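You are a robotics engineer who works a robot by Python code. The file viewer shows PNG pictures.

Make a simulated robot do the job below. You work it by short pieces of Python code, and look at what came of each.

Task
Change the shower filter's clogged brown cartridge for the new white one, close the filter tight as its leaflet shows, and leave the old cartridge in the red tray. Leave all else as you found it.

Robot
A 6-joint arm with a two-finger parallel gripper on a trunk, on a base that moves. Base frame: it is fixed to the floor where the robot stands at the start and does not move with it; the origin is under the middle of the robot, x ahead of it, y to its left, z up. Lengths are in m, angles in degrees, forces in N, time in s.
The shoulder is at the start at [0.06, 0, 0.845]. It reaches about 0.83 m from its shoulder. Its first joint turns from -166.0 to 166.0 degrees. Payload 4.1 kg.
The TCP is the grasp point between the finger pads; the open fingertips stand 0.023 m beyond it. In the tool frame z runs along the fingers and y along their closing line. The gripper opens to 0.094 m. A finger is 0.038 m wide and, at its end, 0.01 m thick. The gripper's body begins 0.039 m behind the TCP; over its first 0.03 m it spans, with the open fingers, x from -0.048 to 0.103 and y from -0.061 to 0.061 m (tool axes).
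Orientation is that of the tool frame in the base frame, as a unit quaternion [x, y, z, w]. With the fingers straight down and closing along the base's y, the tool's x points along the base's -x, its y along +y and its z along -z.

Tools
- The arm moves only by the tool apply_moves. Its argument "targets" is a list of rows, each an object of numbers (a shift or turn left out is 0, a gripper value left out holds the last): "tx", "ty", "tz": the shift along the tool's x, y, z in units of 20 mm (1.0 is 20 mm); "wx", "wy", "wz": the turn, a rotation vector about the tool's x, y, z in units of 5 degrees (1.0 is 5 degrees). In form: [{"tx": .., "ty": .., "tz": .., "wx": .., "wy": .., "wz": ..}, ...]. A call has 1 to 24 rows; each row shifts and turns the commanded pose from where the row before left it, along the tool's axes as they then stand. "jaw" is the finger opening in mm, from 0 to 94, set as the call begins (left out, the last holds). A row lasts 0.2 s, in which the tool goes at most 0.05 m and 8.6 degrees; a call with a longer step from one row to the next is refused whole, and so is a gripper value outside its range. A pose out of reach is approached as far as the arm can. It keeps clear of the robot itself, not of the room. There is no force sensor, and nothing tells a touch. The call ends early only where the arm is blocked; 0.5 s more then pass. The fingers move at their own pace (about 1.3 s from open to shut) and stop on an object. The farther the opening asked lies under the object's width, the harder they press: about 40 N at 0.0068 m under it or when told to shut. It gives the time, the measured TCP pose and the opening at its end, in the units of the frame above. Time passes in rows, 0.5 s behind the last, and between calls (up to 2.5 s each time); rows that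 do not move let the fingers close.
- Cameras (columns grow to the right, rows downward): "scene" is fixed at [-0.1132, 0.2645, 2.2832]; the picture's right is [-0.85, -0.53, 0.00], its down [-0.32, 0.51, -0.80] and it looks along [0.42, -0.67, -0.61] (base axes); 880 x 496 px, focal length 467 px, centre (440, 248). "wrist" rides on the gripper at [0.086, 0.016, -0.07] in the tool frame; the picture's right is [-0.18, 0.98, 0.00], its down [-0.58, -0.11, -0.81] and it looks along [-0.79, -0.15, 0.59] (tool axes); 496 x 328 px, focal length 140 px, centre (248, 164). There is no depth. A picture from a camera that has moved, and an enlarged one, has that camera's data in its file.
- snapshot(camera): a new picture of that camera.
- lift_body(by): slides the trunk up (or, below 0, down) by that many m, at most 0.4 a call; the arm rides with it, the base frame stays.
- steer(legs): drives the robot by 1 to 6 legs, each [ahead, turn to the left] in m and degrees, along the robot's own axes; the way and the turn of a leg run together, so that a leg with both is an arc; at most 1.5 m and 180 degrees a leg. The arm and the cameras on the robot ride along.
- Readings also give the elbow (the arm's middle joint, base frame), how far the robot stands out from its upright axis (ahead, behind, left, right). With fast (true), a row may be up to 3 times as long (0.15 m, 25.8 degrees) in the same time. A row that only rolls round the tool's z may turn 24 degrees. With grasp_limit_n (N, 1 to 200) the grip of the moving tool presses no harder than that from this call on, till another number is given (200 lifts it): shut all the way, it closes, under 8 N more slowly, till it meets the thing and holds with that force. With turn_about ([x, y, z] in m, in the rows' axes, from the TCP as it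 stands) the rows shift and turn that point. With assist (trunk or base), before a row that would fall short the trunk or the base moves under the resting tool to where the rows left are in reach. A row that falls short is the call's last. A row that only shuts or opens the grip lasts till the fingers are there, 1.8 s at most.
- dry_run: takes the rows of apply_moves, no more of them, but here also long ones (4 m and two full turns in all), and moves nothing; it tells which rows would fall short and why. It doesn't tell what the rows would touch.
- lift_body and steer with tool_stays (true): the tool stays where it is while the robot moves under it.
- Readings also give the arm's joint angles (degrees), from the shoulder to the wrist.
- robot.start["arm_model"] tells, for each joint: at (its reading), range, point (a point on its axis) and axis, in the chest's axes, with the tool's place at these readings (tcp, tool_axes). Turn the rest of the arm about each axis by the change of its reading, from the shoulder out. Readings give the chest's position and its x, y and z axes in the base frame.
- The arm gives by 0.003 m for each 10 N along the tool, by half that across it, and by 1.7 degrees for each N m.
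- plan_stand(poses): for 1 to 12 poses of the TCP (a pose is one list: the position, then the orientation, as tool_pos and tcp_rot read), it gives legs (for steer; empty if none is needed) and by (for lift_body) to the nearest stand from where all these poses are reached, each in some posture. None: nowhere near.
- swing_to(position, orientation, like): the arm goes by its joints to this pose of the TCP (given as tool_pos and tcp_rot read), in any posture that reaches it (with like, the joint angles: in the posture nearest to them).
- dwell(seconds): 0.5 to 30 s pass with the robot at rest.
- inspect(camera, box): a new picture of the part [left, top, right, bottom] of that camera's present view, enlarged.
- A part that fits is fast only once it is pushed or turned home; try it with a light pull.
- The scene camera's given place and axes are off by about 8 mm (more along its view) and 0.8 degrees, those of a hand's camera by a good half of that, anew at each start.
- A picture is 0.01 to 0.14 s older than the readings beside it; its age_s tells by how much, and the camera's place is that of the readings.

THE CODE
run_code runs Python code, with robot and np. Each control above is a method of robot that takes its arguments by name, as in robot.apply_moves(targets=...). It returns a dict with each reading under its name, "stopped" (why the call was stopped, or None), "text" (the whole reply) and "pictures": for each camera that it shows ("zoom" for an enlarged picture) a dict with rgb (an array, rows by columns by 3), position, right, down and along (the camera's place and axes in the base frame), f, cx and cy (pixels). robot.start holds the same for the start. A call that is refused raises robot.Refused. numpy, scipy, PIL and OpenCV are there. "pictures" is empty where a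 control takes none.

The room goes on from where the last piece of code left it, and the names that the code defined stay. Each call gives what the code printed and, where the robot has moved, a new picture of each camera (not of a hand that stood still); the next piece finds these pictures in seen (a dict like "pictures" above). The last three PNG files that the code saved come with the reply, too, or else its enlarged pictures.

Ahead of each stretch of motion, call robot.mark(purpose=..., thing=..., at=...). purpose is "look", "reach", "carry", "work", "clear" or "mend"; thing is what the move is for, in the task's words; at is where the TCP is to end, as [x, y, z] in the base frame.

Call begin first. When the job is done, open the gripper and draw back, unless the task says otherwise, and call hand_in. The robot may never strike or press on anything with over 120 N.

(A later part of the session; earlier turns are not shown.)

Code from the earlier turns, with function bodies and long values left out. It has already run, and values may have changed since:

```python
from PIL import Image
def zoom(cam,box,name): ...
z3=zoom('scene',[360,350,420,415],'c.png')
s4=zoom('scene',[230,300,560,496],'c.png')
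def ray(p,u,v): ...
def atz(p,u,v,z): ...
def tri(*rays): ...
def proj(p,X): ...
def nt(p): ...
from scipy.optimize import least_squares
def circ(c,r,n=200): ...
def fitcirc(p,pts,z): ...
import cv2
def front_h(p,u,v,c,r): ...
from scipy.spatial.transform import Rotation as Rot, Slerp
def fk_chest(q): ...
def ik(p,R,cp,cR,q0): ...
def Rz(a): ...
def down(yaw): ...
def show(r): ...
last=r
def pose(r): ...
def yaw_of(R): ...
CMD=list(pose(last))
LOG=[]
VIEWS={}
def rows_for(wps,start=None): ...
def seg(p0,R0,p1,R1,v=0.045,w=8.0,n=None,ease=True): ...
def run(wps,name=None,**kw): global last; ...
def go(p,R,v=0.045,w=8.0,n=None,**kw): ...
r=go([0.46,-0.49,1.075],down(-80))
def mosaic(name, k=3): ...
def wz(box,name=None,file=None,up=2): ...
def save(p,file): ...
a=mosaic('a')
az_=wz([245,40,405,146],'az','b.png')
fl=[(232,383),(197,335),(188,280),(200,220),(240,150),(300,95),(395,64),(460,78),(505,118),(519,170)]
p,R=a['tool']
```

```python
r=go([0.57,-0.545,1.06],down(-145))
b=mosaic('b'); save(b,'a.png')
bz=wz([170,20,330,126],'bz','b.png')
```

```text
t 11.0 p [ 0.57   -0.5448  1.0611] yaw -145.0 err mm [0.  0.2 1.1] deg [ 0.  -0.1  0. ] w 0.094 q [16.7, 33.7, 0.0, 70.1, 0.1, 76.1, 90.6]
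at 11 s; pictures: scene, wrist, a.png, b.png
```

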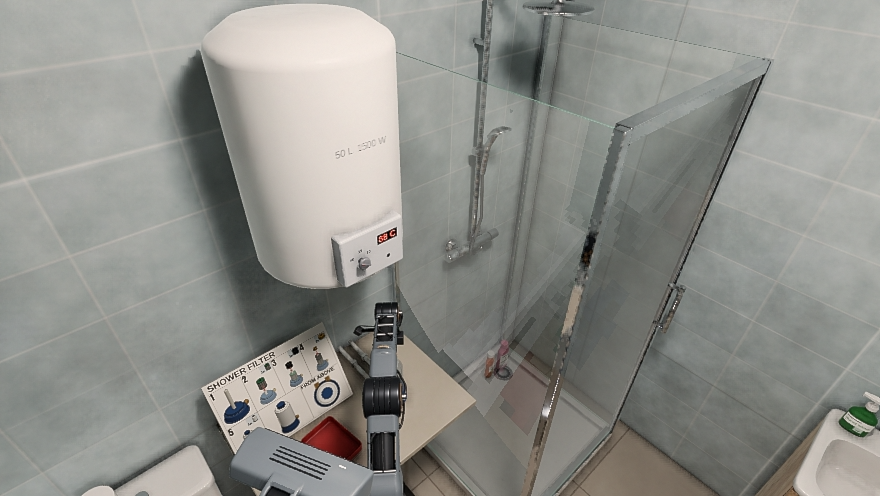

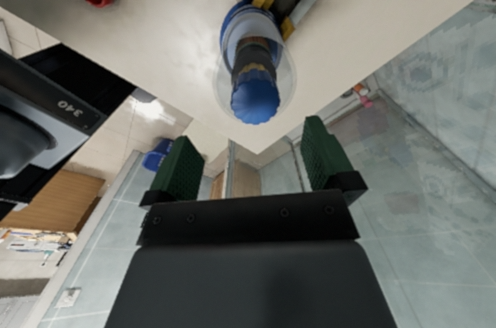

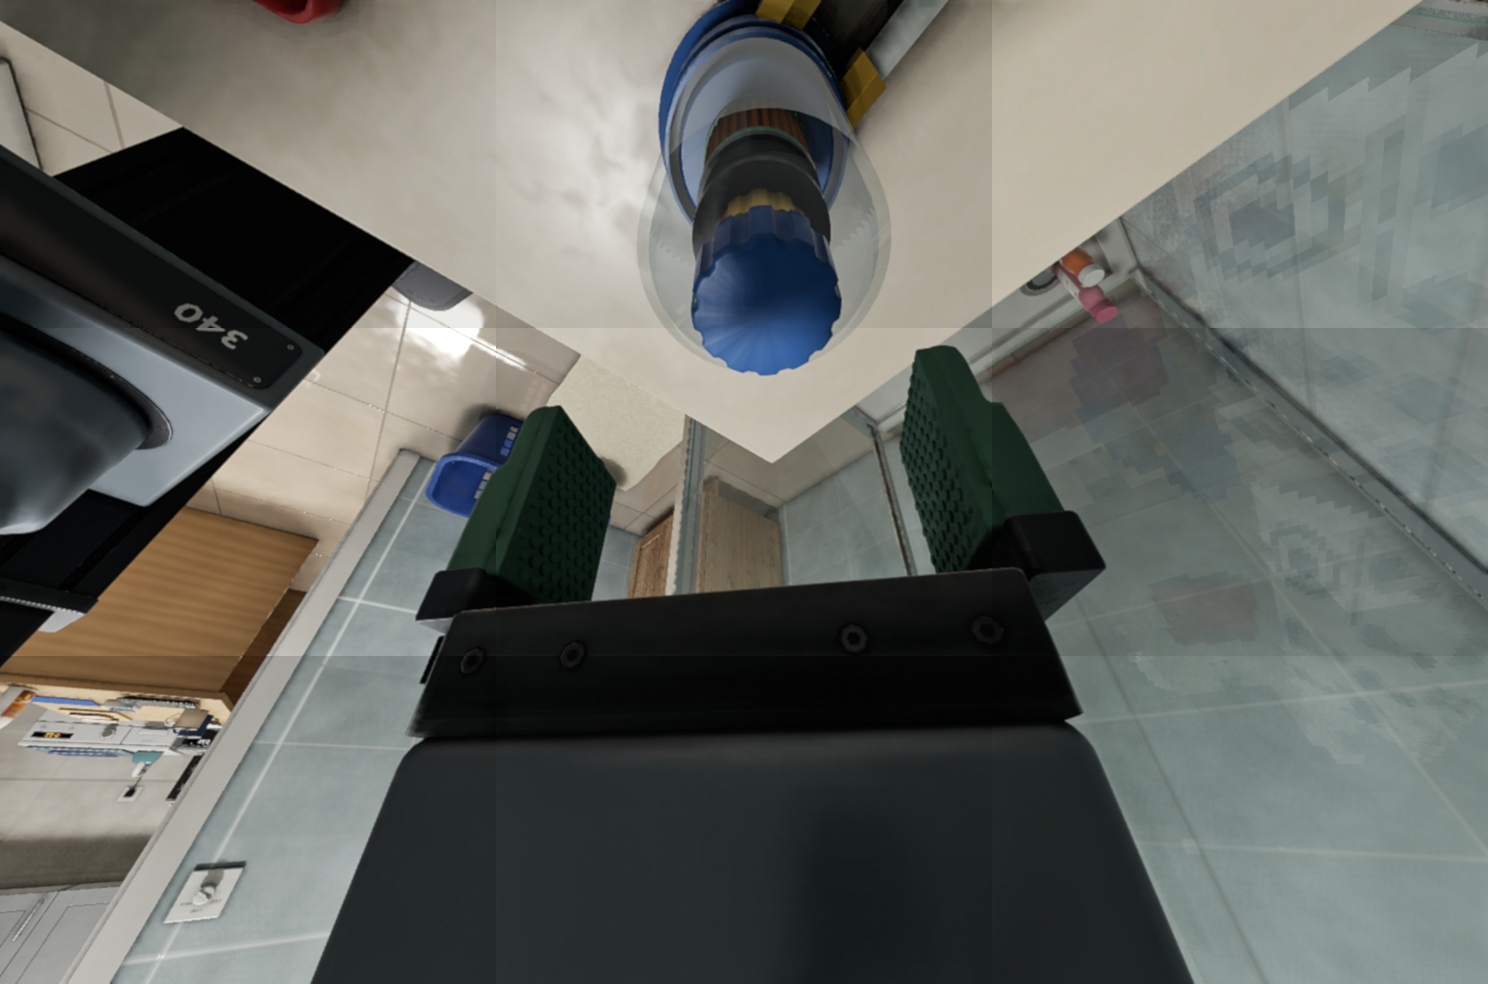

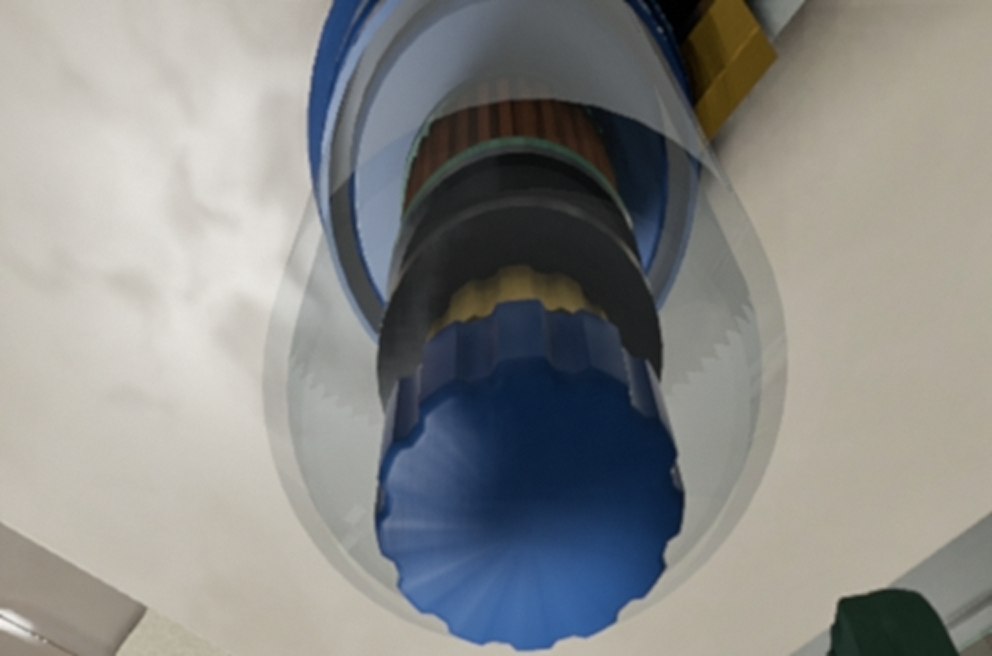

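```python
print('corner',tri(ray(b,772,462),ray(a,604,401)))
kb=[(375,520),(385,560),(420,613),(480,645),(530,650),(600,634),(655,590),(684,515),(672,445),(628,385),(570,365),(520,358),(440,390),(388,455)]
for z in (0.98,0.99,1.0,1.01): print(z,fitcirc(bz,kb,z),fitcirc(az_,[(648,585),(638,620),(610,645),(630,550),(590,545),(545,550)],z))
fb=[(335,0),(315,60),(308,120),(313,180)]
for z in (0.8,0.81):
    print(z,[np.hypot(*(atz(bz,u,v,z)[:2]-fitcirc(az_,fl,z)[0][:2])) for u,v in fb])
```

```text
corner (array([ 0.3108, -0.7016,  0.8038]), [0.0021648302983873925, 0.0021648302983872827])
0.98 (array([ 0.5704, -0.5544,  0.0288]), np.float64(0.0003941303123821231)) (array([ 0.5974, -0.5664,  0.0259]), np.float64(0.0005462462253564178))
0.99 (array([ 0.5756, -0.5514,  0.0269]), np.float64(0.0003681151101796315)) (array([ 0.5893, -0.5566,  0.0243]), np.float64(0.0005135955247361074))
1.0 (array([ 0.5808, -0.5484,  0.025 ]), np.float64(0.0003420999080344586)) (array([ 0.5811, -0.5468,  0.0228]), np.float64(0.0004809448240855607))
1.01 (array([ 0.586 , -0.5454,  0.0231]), np.float64(0.00031608470586601267)) (array([ 0.5729, -0.5369,  0.0212]), np.float64(0.0004482941234909277))
0.8 [np.float64(0.06215413795245742), np.float64(0.06370863143963038), np.float64(0.06483027520189562), np.float64(0.0654375483663259)]
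0.81 [np.float64(0.05823326331179468), np.float64(0.05846661981766874), np.float64(0.05848774418303975), np.float64(0.05818867239800271)]
at 11 s; pictures: none, as the robot has not moved
```

```python
r=go([0.580,-0.549,1.03],down(-212),jaw=75)
c=mosaic('c'); save(c,'a.png')
cz=wz([170,50,330,156],'cz','b.png')
```

```text
t 13.4 p [ 0.58   -0.5477  1.0308] yaw 148.1 err mm [0.  1.3 0.8] deg [-0.   0.   0.1] w 0.075 q [16.0, 36.8, 0.0, 70.3, 0.0, 73.0, 158.3]
at 13 s; pictures: scene, wrist, a.png, b.png
```

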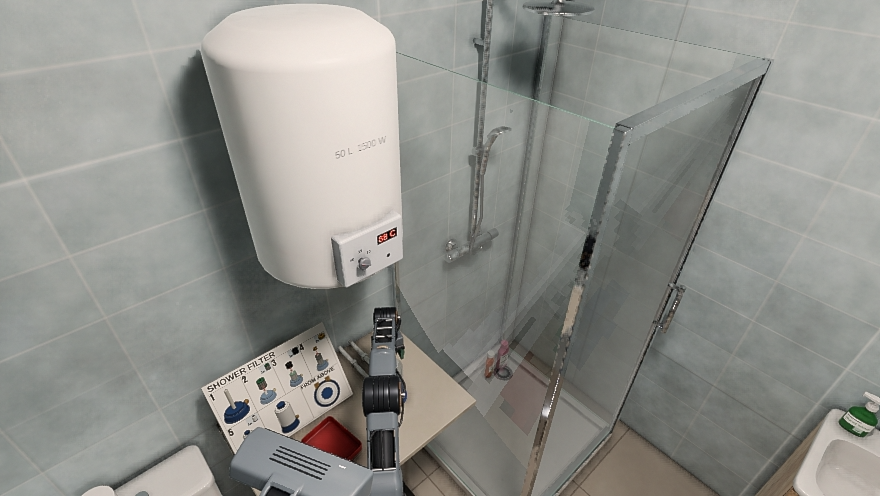

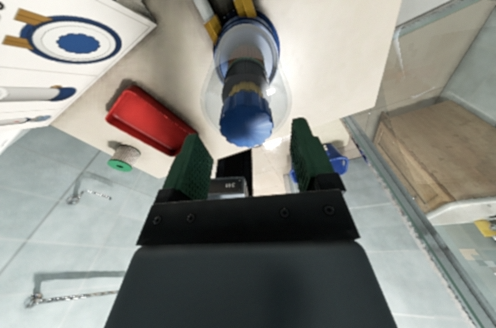

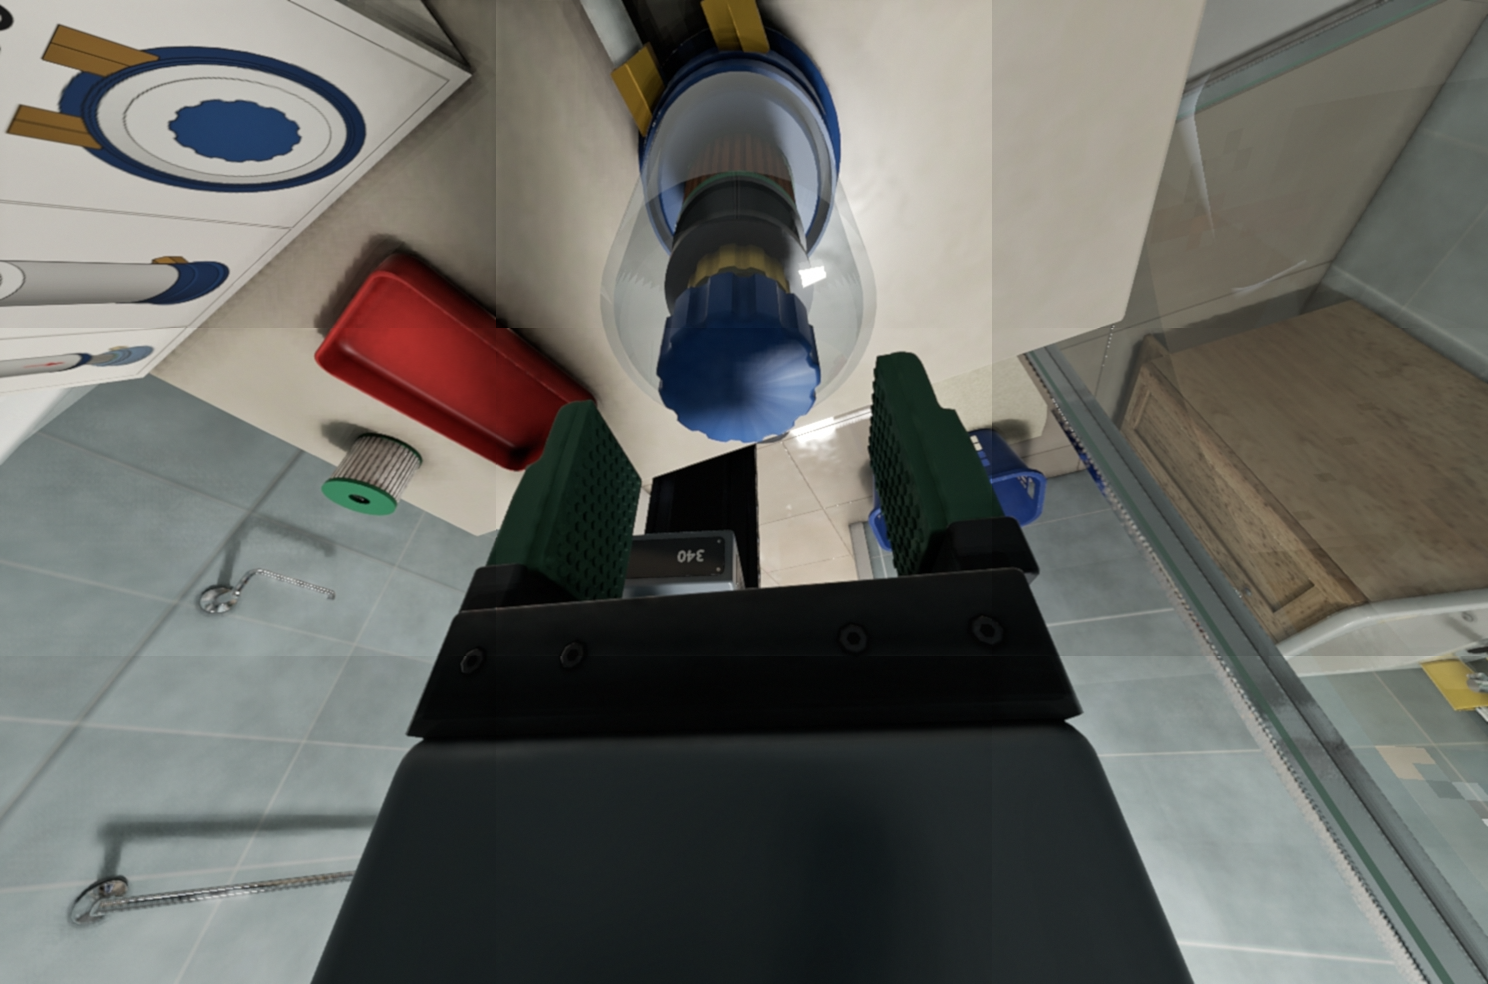

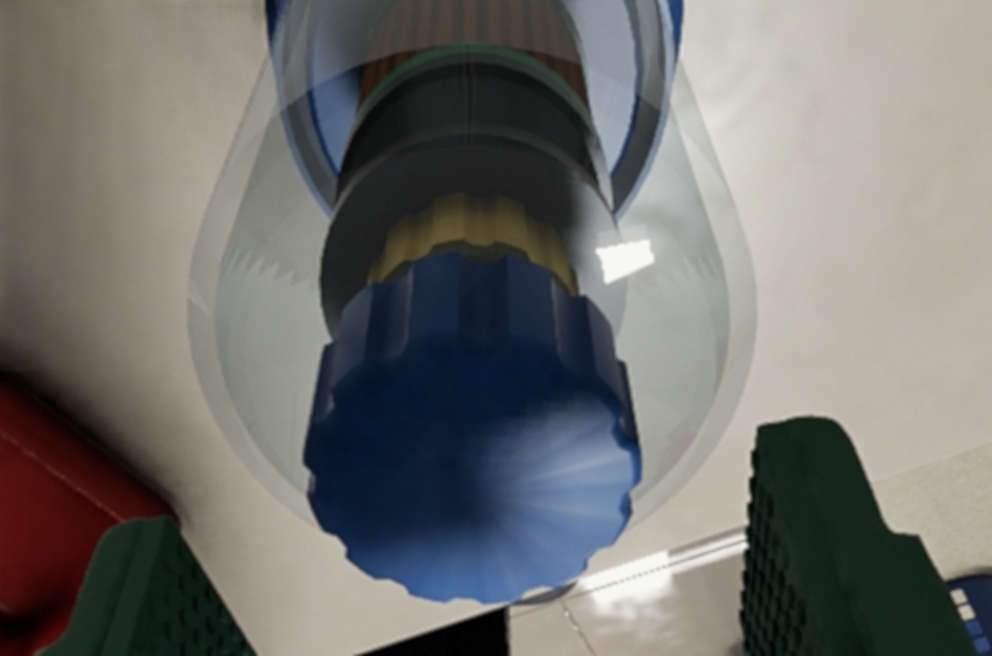

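```python
def camR(p): return np.stack([p['right'],p['down'],p['along']],1)
CAL=np.zeros(6)
def corr(p,cal=None):
    cal=CAL if cal is None else cal
    tp,tR=p['tool']; q=dict(p)
    q['position']=np.array(p['position'])+tR@cal[:3]
    M=tR@Rot.from_rotvec(cal[3:]).as_matrix()@tR.T@camR(p)
    q['right'],q['down'],q['along']=M.T; return q
def circ_res(p,pts,c,z,r):
    # angular distance (in px at f=860) of rays from a horizontal circle
    out=[]
    for u,v in pts:
        X=atz(p,u,v,z); d=X[:2]-c; n=np.linalg.norm(d); Y=np.r_[c+d/n*r,z]
        t=np.r_[-d[1],d[0],0]/n
        uv=proj(p,Y); tt=proj(p,Y+t*1e-4)-uv; tt/=np.linalg.norm(tt)
        e=np.array([u,v])-uv; out.append((e[0]*tt[1]-e[1]*tt[0])*860/p['f'])
    return out
OBS_C={'knob':[('bz',[(375,520),(385,560),(420,613),(480,645),(530,650),(600,634),(655,590),(684,515)]),('cz',[(304,465),(315,520),(357,567),(420,597),(490,603),(555,588),(612,545),(641,470)]),('az',[(648,585),(638,620),(610,645)])],
'flange':[('az',fl),('bz',fb),('c',[(840,135),(828,80),(795,40)])],
'green':[('az',[(320,425),(333,383),(370,341),(420,316),(470,310)]),('bz',[(405,212),(440,168),(480,145),(520,138),(570,150),(610,188)]),('cz',[(362,103),(400,65),(440,48),(475,44),(520,52),(560,78),(585,108)])],
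'spacer':[('az',[(575,440),(560,405),(520,388),(470,395)]),('bz',[(380,350),(400,290),(450,225),(520,195),(590,220),(640,275),(662,350)]),('cz',[(322,270),(335,215),(390,160),(470,135),(540,152)])]}
C0={'knob':(0.998,0.025),'flange':(0.808,0.058),'green':(0.906,0.03),'spacer':(0.945,0.03)}
OBS_P={'corner':[('a',(604,401)),('b',(772,462)),('c',(1122,322))],'leaf':[('a',(1131,123)),('c',(471,75))],'bottle':[('a',(761,468)),('b',(1108,317))]}
def ba(verbose=True):
    cn=list(OBS_C);pn=list(OBS_P)
    x0=np.r_[np.zeros(6),0.58,-0.549,np.ravel([C0[k] for k in cn]),np.ravel([tri(*[ray(VIEWS[v],*uv) for v,uv in OBS_P[k]])[0] for k in pn])]
    def f(x):
        cal=x[:6]; V={}; res=list(cal[:3]/0.004)+list(cal[3:]/np.radians(.4))
        def g(v):
            if v not in V: V[v]=corr(VIEWS[v],cal)
            return V[v]
        for i,k in enumerate(cn):
            for v,pts in OBS_C[k]: res+=[e/3 for e in circ_res(g(v),pts,x[6:8],x[8+2*i],x[9+2*i])]
        o=8+2*len(cn)
        for i,k in enumerate(pn):
            for v,uv in OBS_P[k]: res+=list((proj(g(v),x[o+3*i:o+3*i+3])-uv)*860/g(v)['f']/3)
        return np.array(res)
    s=least_squares(f,x0,loss='soft_l1',x_scale=0.001); x=s.x
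    sd=np.sqrt(np.diag(np.linalg.inv(s.jac.T@s.jac)))
    print('cal mm',x[:3]*1000,sd[:3]*1000,'deg',np.degrees(x[3:6]),np.degrees(sd[3:6])); print('axis',x[6:8],sd[6:8],'rms',np.sqrt(np.mean(s.fun**2)))
    for i,k in enumerate(cn): print(k,x[8+2*i:10+2*i],sd[8+2*i:10+2*i])
    o=8+2*len(cn)
    for i,k in enumerate(pn): print(k,x[o+3*i:o+3*i+3])
    return x
x=ba()
for cal in (np.zeros(6),x[:6]):
    q=corr(c,cal);p,R=c['tool']
    print([proj(q,p+R@np.array([xx,y,.023])).round() for y in (-.0375,.0375) for xx in (-.019,.019)])
```

```text
cal mm [1.1783 1.9068 0.0727] [0.8863 0.577  4.0005] deg [-0.1456 -0.1563  0.4663] [0.09   0.1988 0.2411]
axis [ 0.5816 -0.5496] [0.0003 0.0003] rms 0.625586250682217
knob [0.9982 0.0253] [0.0041 0.0003]
flange [0.8096 0.0577] [0.0045 0.0005]
green [0.9049 0.0284] [0.0043 0.0006]
spacer [0.945  0.0283] [0.0042 0.0003]
corner [ 0.3122 -0.698   0.8072]
leaf [ 0.7014 -0.4799  0.8124]
bottle [ 0.5039 -1.4626  0.2724]
[array([646., 467.]), array([596., 381.]), array([866., 440.]), array([874., 337.])]
[array([644., 470.]), array([593., 386.]), array([862., 441.]), array([867., 341.])]
at 13 s; pictures: none, as the robot has not moved
```

```python
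CAL=x[:6].copy(); AX=x[6:8].copy()
r=go([AX[0],AX[1]-0.0005,1.000],down(-212),v=0.015)
r=run([(CMD[0],CMD[1])],jaw=0)
g0=wz([170,70,330,176],'g0','b.png')
```

```text
t 14.4 p [ 0.5816 -0.5499  1.0008] yaw 148.4 err mm [-0.   0.2  0.8] deg [-0.   0.   0.4] w 0.075 q [16.0, 38.6, 0.0, 72.4, 0.0, 69.1, 158.1] 
t 15.8 p [ 0.581  -0.5487  1.0008] yaw 148.4 err mm [-0.6  1.4  0.8] deg [ 0.1 -0.   0.4] w 0.0503 q [16.0, 38.5, 0.0, 72.5, 0.1, 69.0, 158.1]
at 16 s; pictures: scene, wrist, b.png
```

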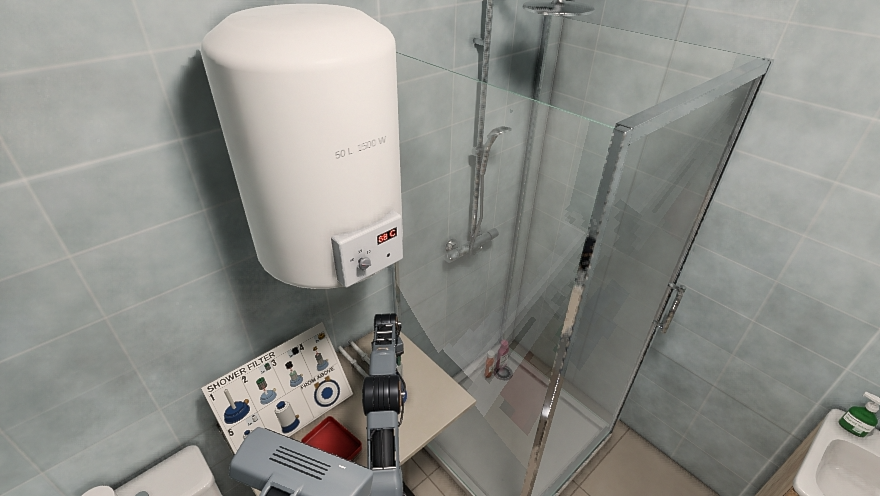

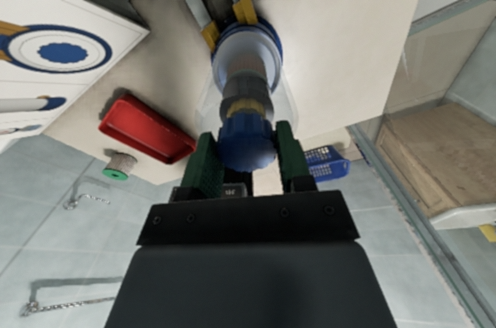

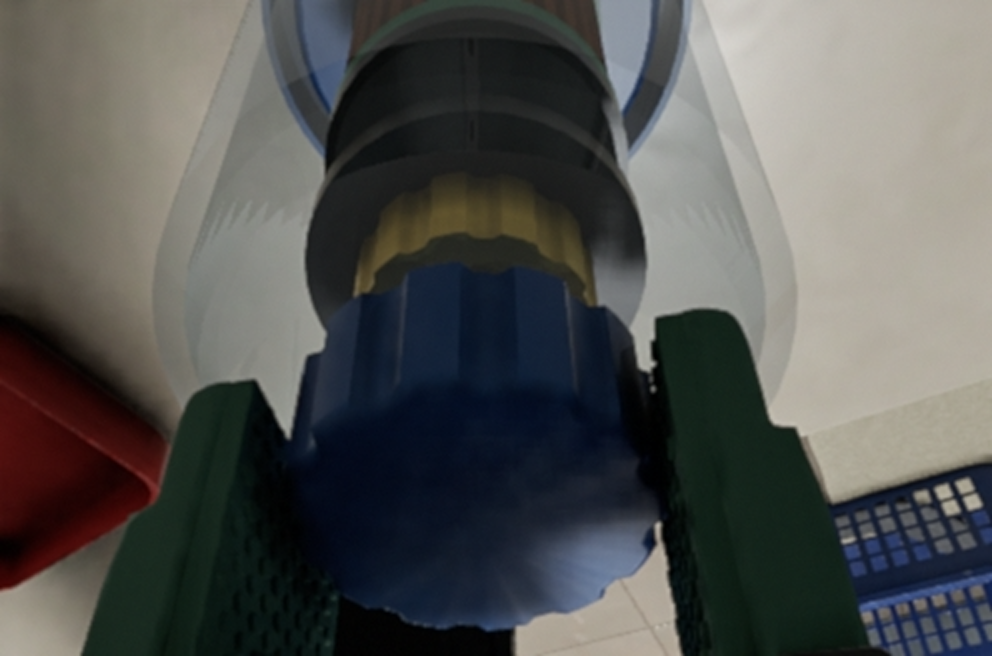

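```python
ref0=wz([190,0,310,80],'ref_closed','a.png'); mosaic('g0m')
robot.mark(purpose='work',thing="shower filter's housing",at=[0.581,-0.549,1.003])
def roll(y0,y1,p0,p1=None,step=20,ease=True):
    p1=p0 if p1 is None else p1
    n=max(1,int(np.ceil(abs(y1-y0)/step))+(1 if ease and abs(y1-y0)>step else 0)); st=np.ones(n)
    if ease and n>2: st[0]=st[-1]=.5
    s=np.cumsum(st)/st.sum()
    return [(np.array(p0,float)+(np.array(p1,float)-np.array(p0,float))*k,down(y0+(y1-y0)*k)) for k in s]
P=np.array([0.581,-0.549,1.0005])
r=run(roll(-212,-167,CMD[0],P,step=8))
g1=wz([170,70,330,176],'g1','b.png')
```

```text
t 17.6 p [ 0.581  -0.5489  1.0011] yaw -166.4 err mm [0.  0.1 0.6] deg [0.1 0.  0.6] w 0.0503 q [16.0, 38.5, 0.0, 72.5, 0.0, 69.1, 113.0]
at 18 s; pictures: scene, wrist, a.png, b.png
```

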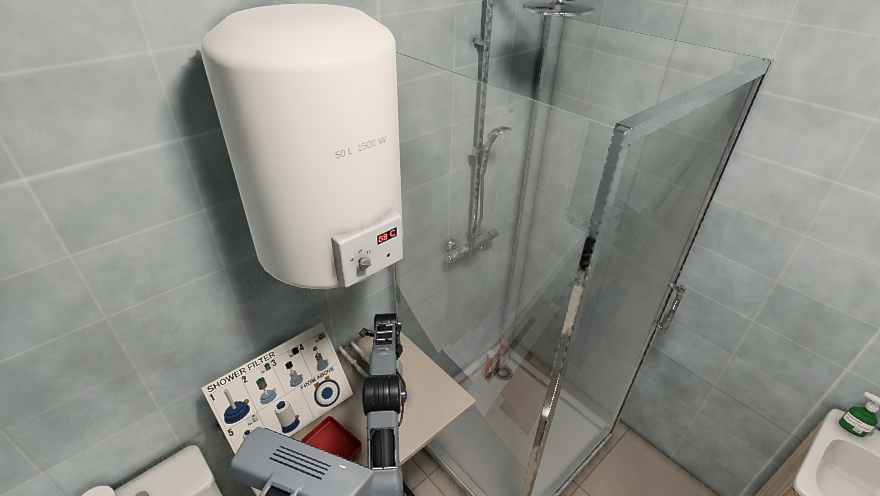

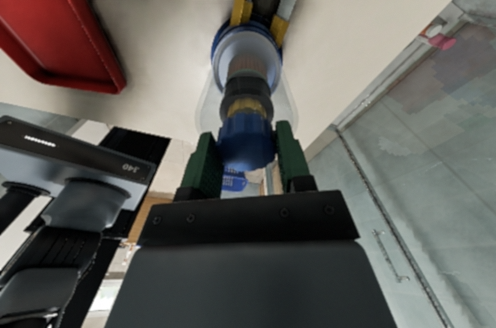

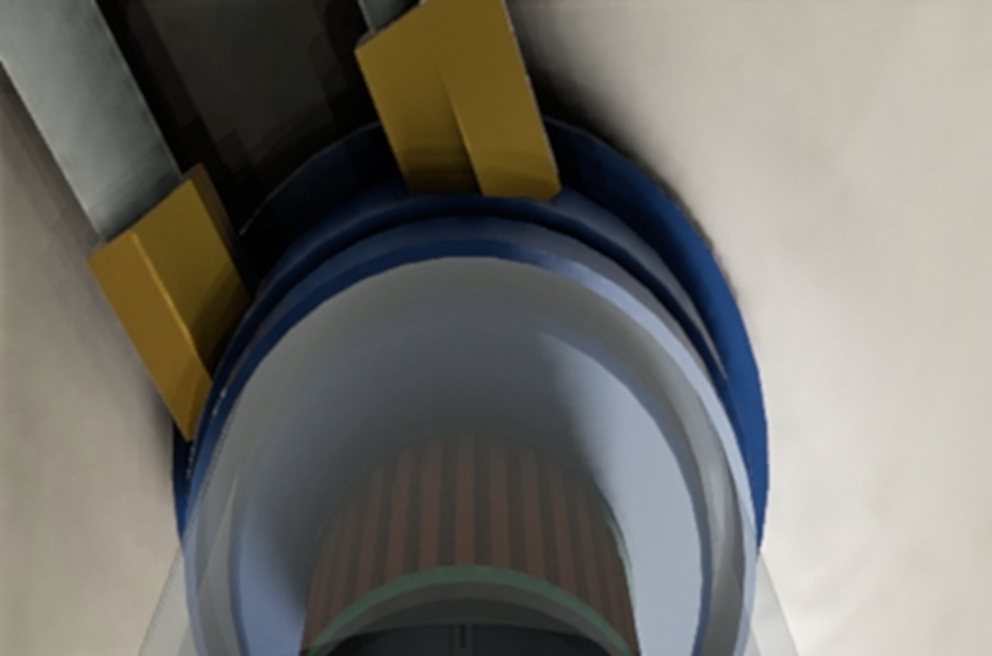

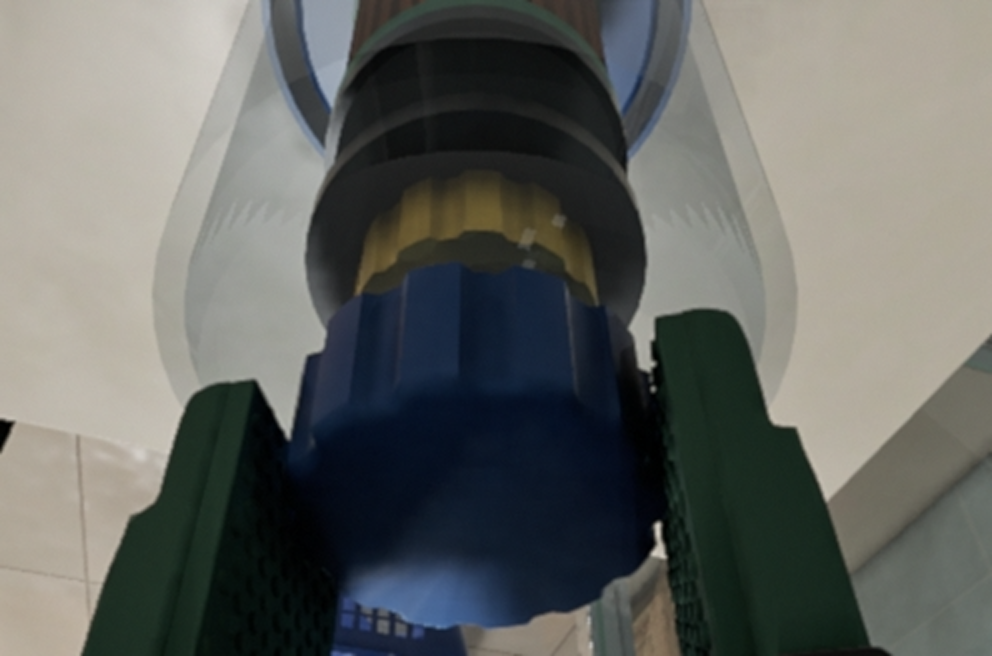

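```python
P=np.array([0.581,-0.549,1.004])
r=run(roll(-167,-32,CMD[0],P,step=18))
g2=wz([170,70,330,176],'g2','b.png'); wz([190,0,310,80],'g2b','a.png');
```

```text
t 19.7 p [ 0.5817 -0.5488  1.0028] yaw -31.8 err mm [ 0.7  0.2 -1.2] deg [-0.1 -0.1  0.2] w 0.0503 q [15.9, 38.2, 0.0, 72.7, 0.0, 68.9, -21.7]
at 20 s; pictures: scene, wrist, b.png, a.png
```

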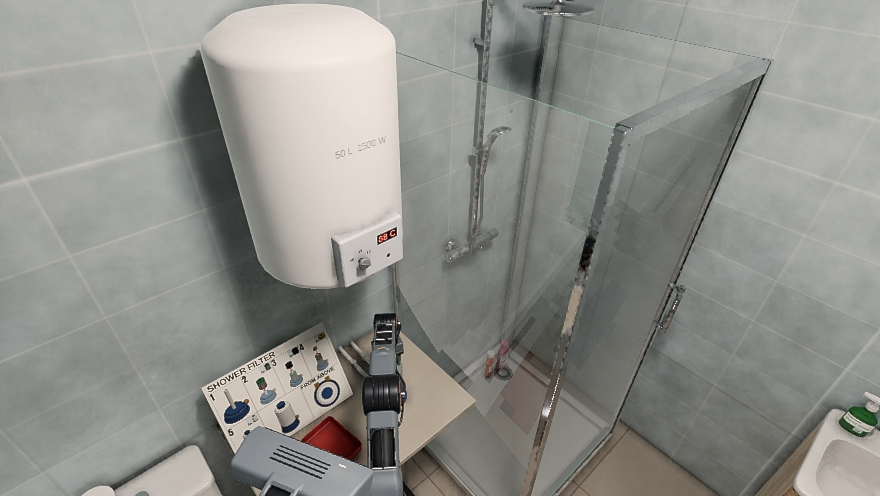

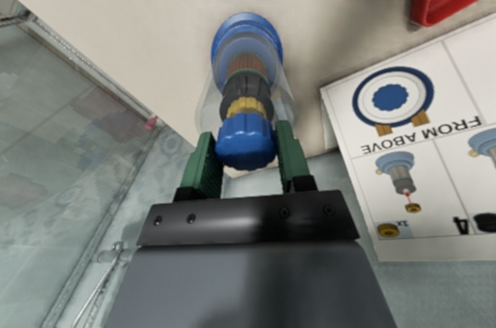

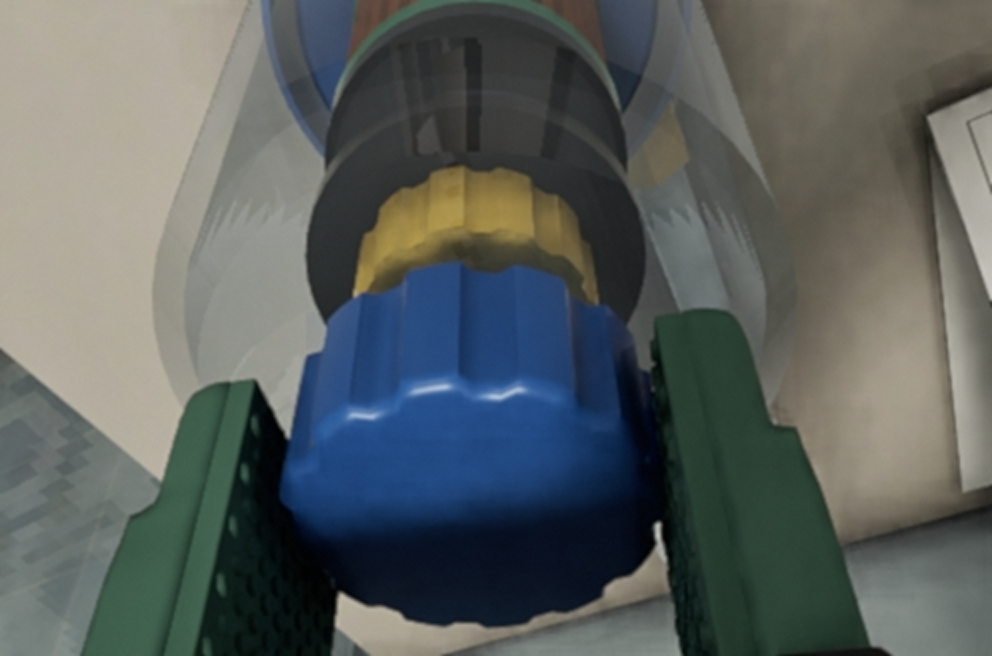

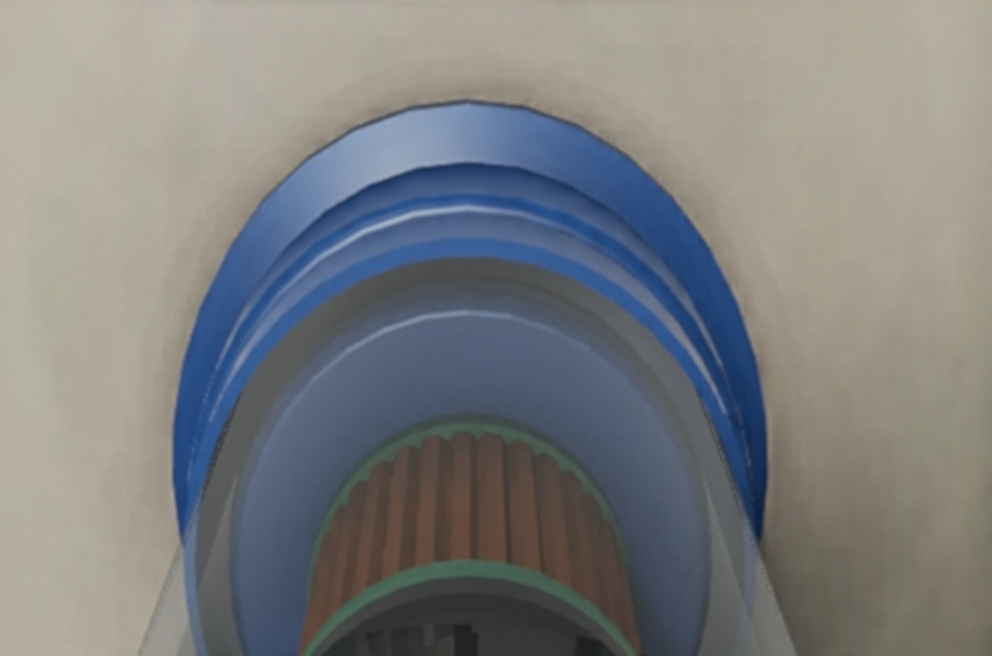

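```python
lf=wz([310,30,496,200],'lf',None); save(lf['rgb'][::-1,::-1].copy(),'a.png'); mosaic('g2m')
P=np.array([0.5814,-0.549,1.008])
r=run(roll(-32,108,CMD[0],P,step=18))
g3=wz([170,70,330,176],'g3','b.png'); wz([190,0,310,80],'g3b','c.png');
```

```text
t 21.8 p [ 0.5821 -0.5495  1.0042] yaw 108.2 err mm [ 0.7 -0.5 -3.8] deg [ 0.3 -0.   0.2] w 0.0503 q [15.9, 38.1, 0.0, 72.6, 0.1, 69.4, -161.8]
at 22 s; pictures: scene, wrist, a.png, b.png, c.png
```

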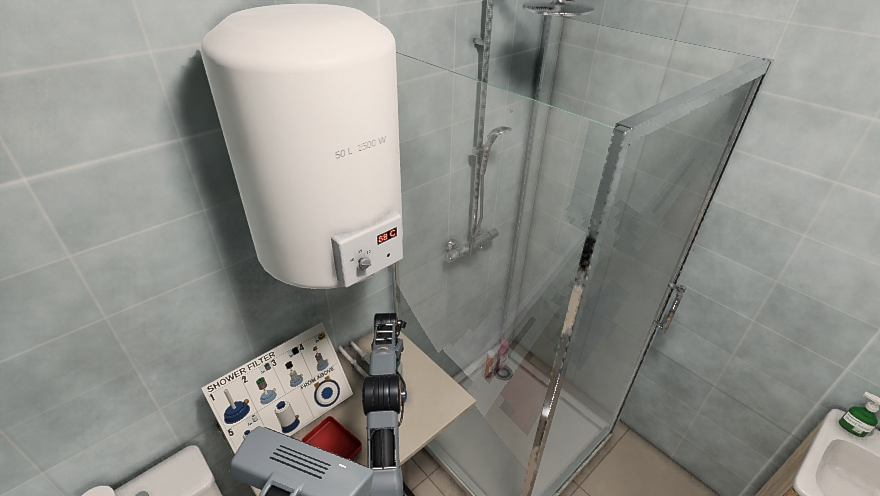

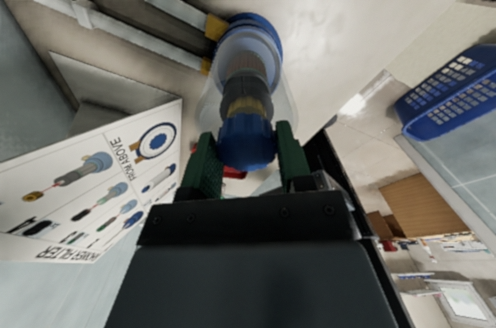

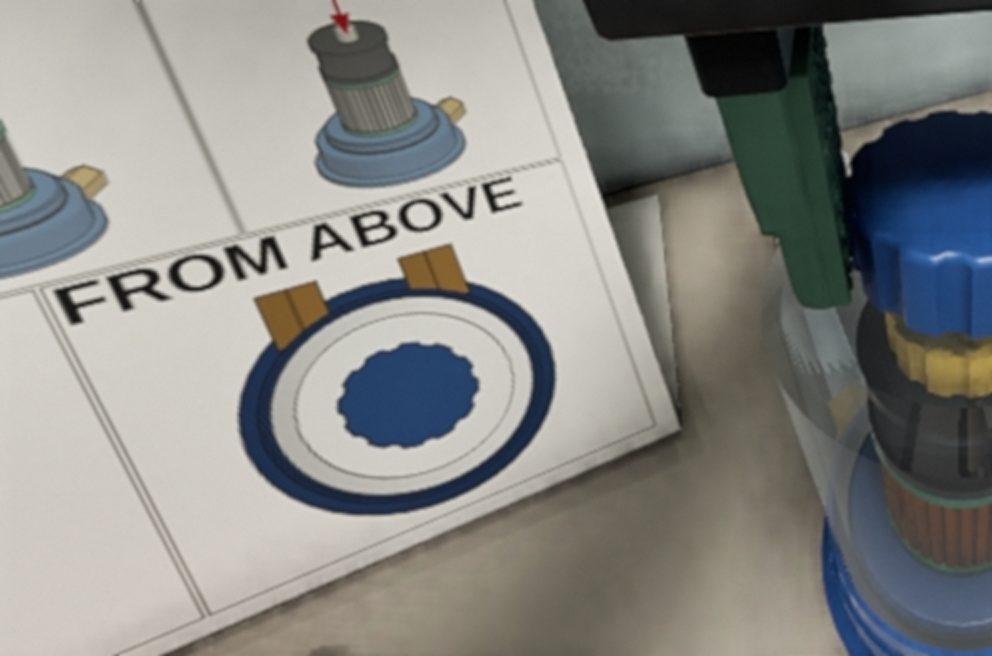

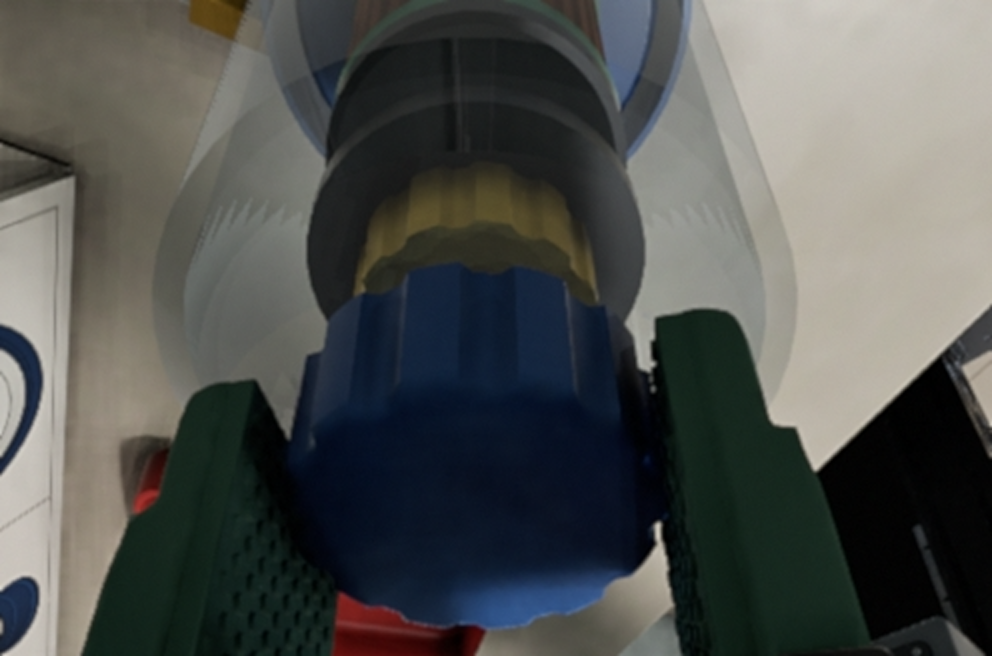

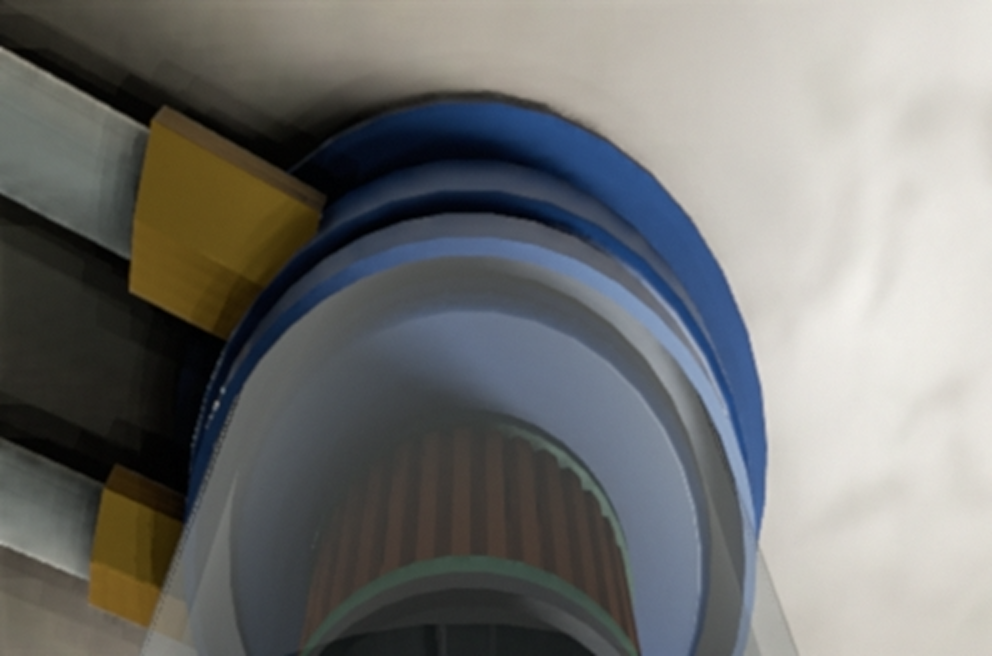

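```python
AX=np.array([0.5815,-0.549])
def PA(z): return np.r_[AX,z]
r=run([(PA(1.0035),down(108))]*3,jaw=68)
r=run(roll(108,-212,PA(1.0035),step=23))
r=run([(CMD[0],CMD[1])],jaw=0)
g4=wz([170,70,330,176],'g4','a.png')
r=run(roll(-212,-122,PA(1.0035),PA(1.008),step=18))
g5=wz([170,70,330,176],'g5','b.png')
```

```text
t 22.8 p [ 0.5815 -0.5461  1.0055] yaw 108.2 err mm [0.  2.9 2. ] deg [-0.1 -0.1  0.2] w 0.0688 q [16.0, 38.1, 0.0, 72.6, 0.1, 69.2, -161.9] 
t 26.1 p [ 0.5813 -0.5459  1.0051] yaw 148.0 err mm [-0.2  3.1  1.6] deg [-0.1 -0.2 -0. ] w 0.0688 q [16.0, 38.1, 0.0, 72.7, 0.1, 69.1, 158.5] 
t 27.4 p [ 0.581  -0.5482  1.0035] yaw 148.3 err mm [-0.5  0.8  0. ] deg [-0.  -0.1  0.3] w 0.0501 q [16.0, 38.1, 0.0, 72.7, 0.0, 69.1, 158.3] 
t 29.0 p [ 0.5817 -0.5497  1.0049] yaw -121.6 err mm [ 0.2 -0.7 -3.1] deg [0.1 0.1 0.4] w 0.0501 q [16.0, 38.1, 0.0, 72.4, 0.0, 69.4, 68.0]
at 29 s; pictures: scene, wrist, a.png, b.png
```

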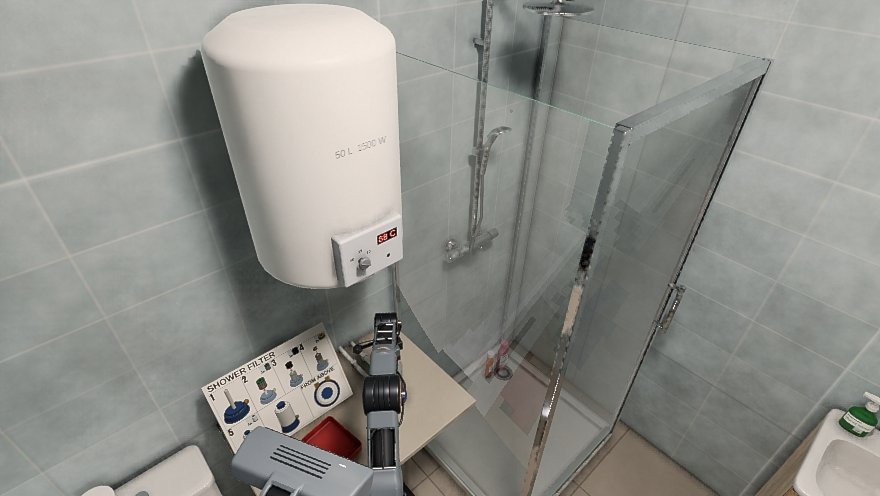

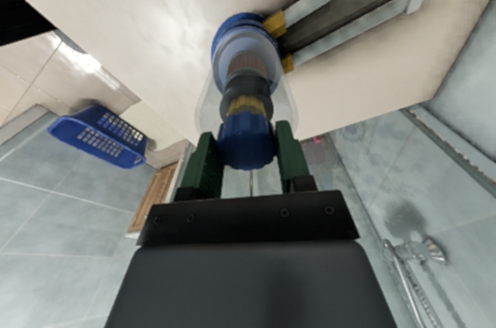

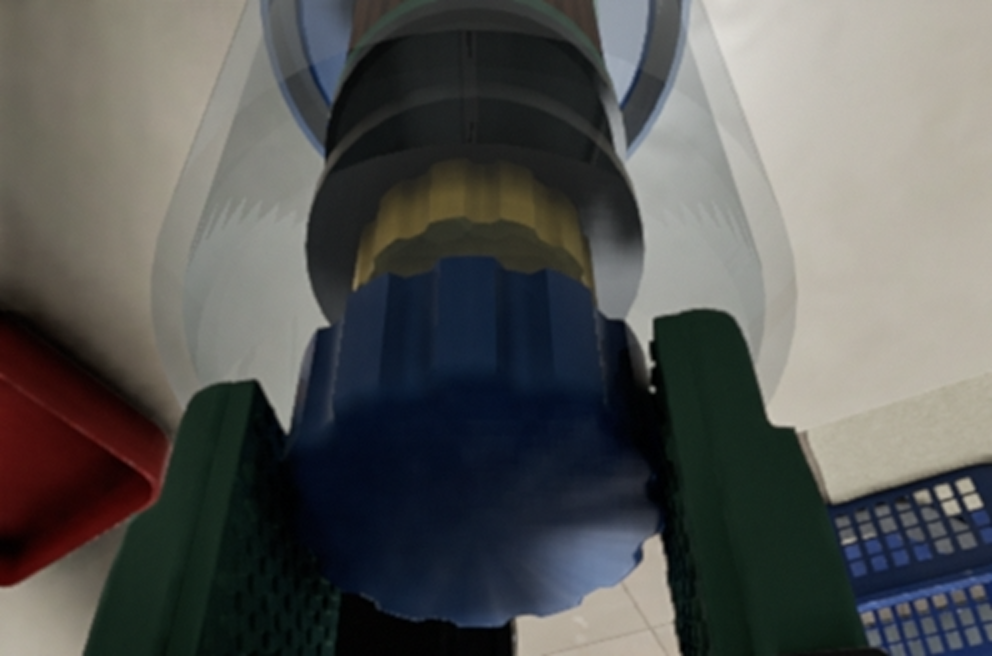

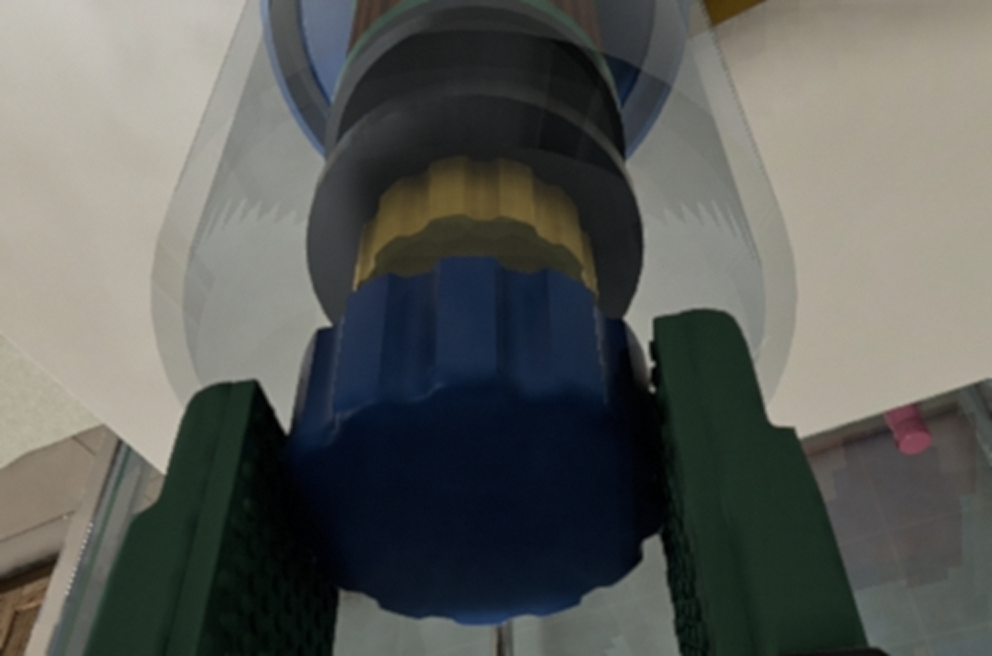

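```python
y=-122; z=1.008
for dy in (75,75,80):
    z2=z+dy/360*0.004
    r=run(roll(y,y+dy,PA(z),PA(z2),step=20)); y+=dy; z=z2
    if r['tool_pos'][2]-z>-0.0015: print('free at',y); break
g6=wz([170,70,330,176],'g6','a.png');wz([190,0,310,80],'g6b','b.png');
```

```text
t 30.4 p [ 0.5833 -0.5502  1.0053] yaw -46.9 err mm [ 1.8 -1.2 -3.5] deg [-0.  -0.1  0.1] w 0.0501 q [15.9, 38.2, 0.0, 72.2, 0.0, 69.5, -6.7] 
t 31.8 p [ 0.5826 -0.5495  1.0063] yaw 28.1 err mm [ 1.1 -0.5 -3.4] deg [0.  0.  0.1] w 0.0501 q [15.9, 38.1, 0.0, 72.3, 0.1, 69.6, -81.6] 
t 33.1 p [ 0.5822 -0.548   1.0078] yaw 108.1 err mm [ 0.7  1.  -2.8] deg [0.2 0.  0.1] w 0.0501 q [15.9, 38.0, 0.0, 72.3, 0.1, 69.8, -161.6]
at 33 s; pictures: scene, wrist, a.png, b.png
```

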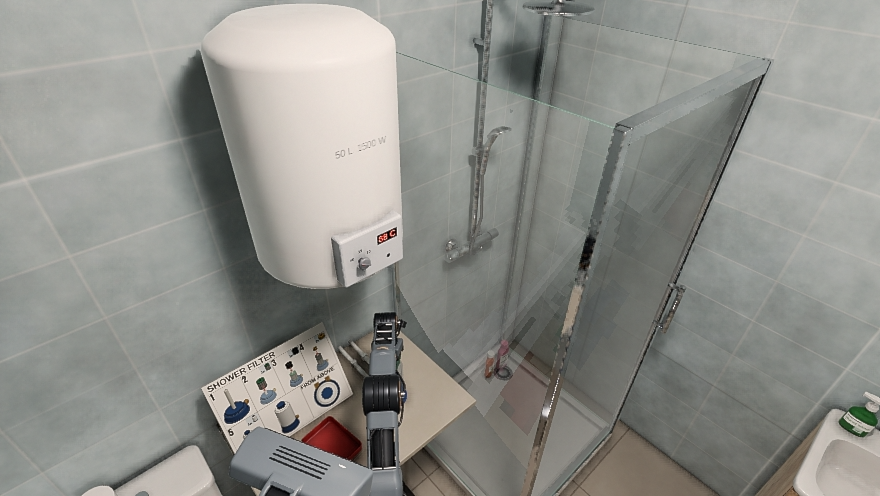

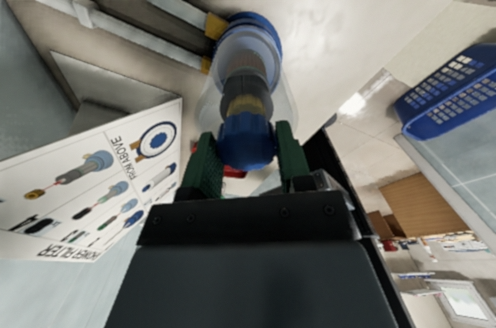

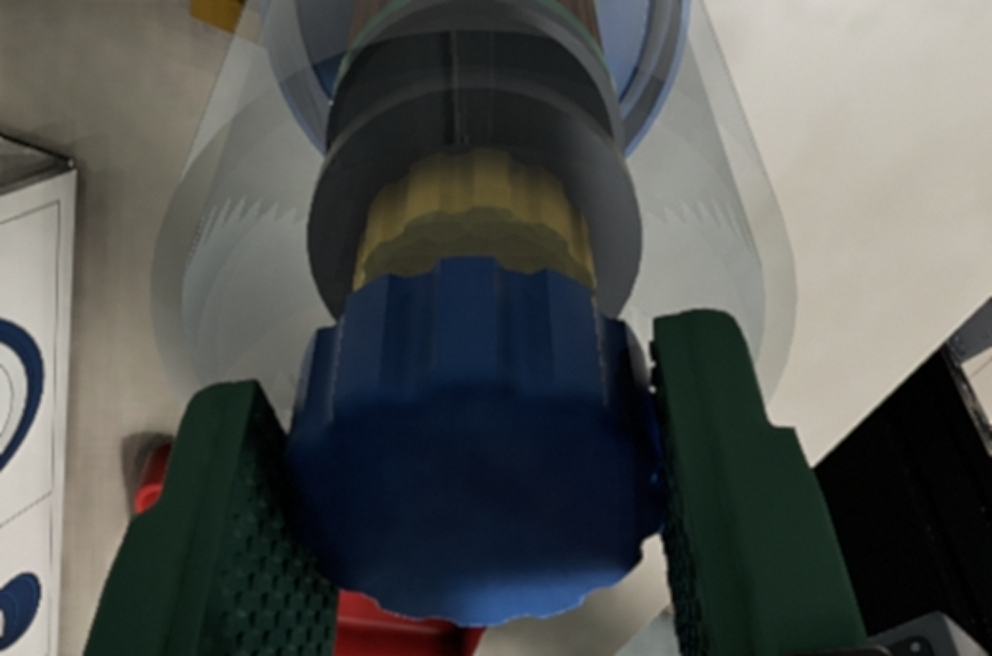

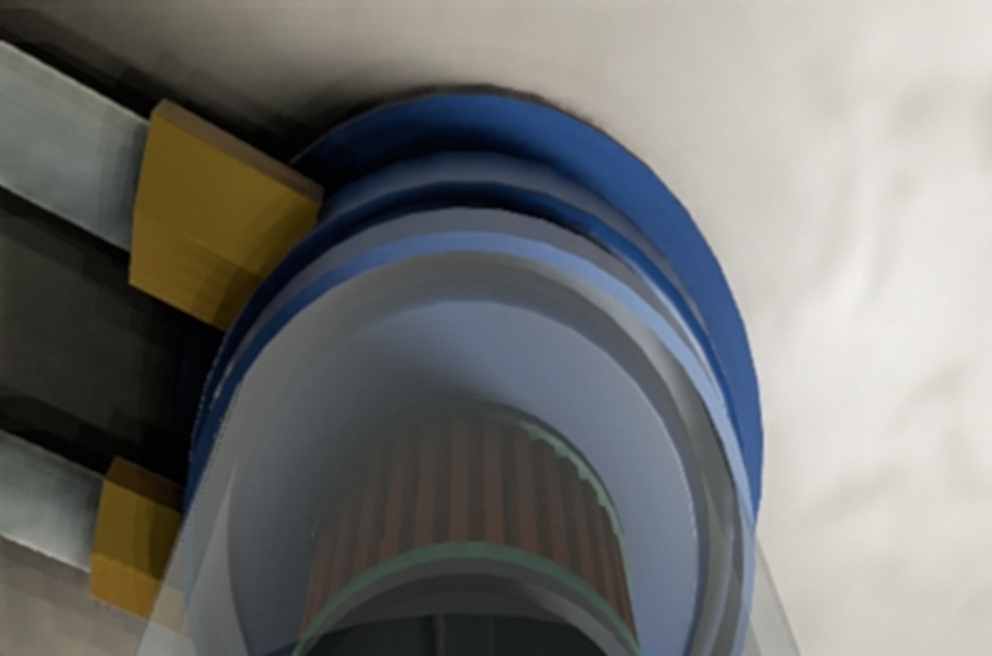

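```python
r=run([(PA(z+0.004),down(108))])
```

```text
t 33.7 p [ 0.5822 -0.548   1.0078] yaw 108.1 err mm [ 0.7  1.  -6.8] deg [0.3 0.1 0.1] w 0.0501 q [15.9, 37.9, 0.0, 72.4, 0.1, 69.9, -161.7]
at 34 s; pictures: scene, wrist
```

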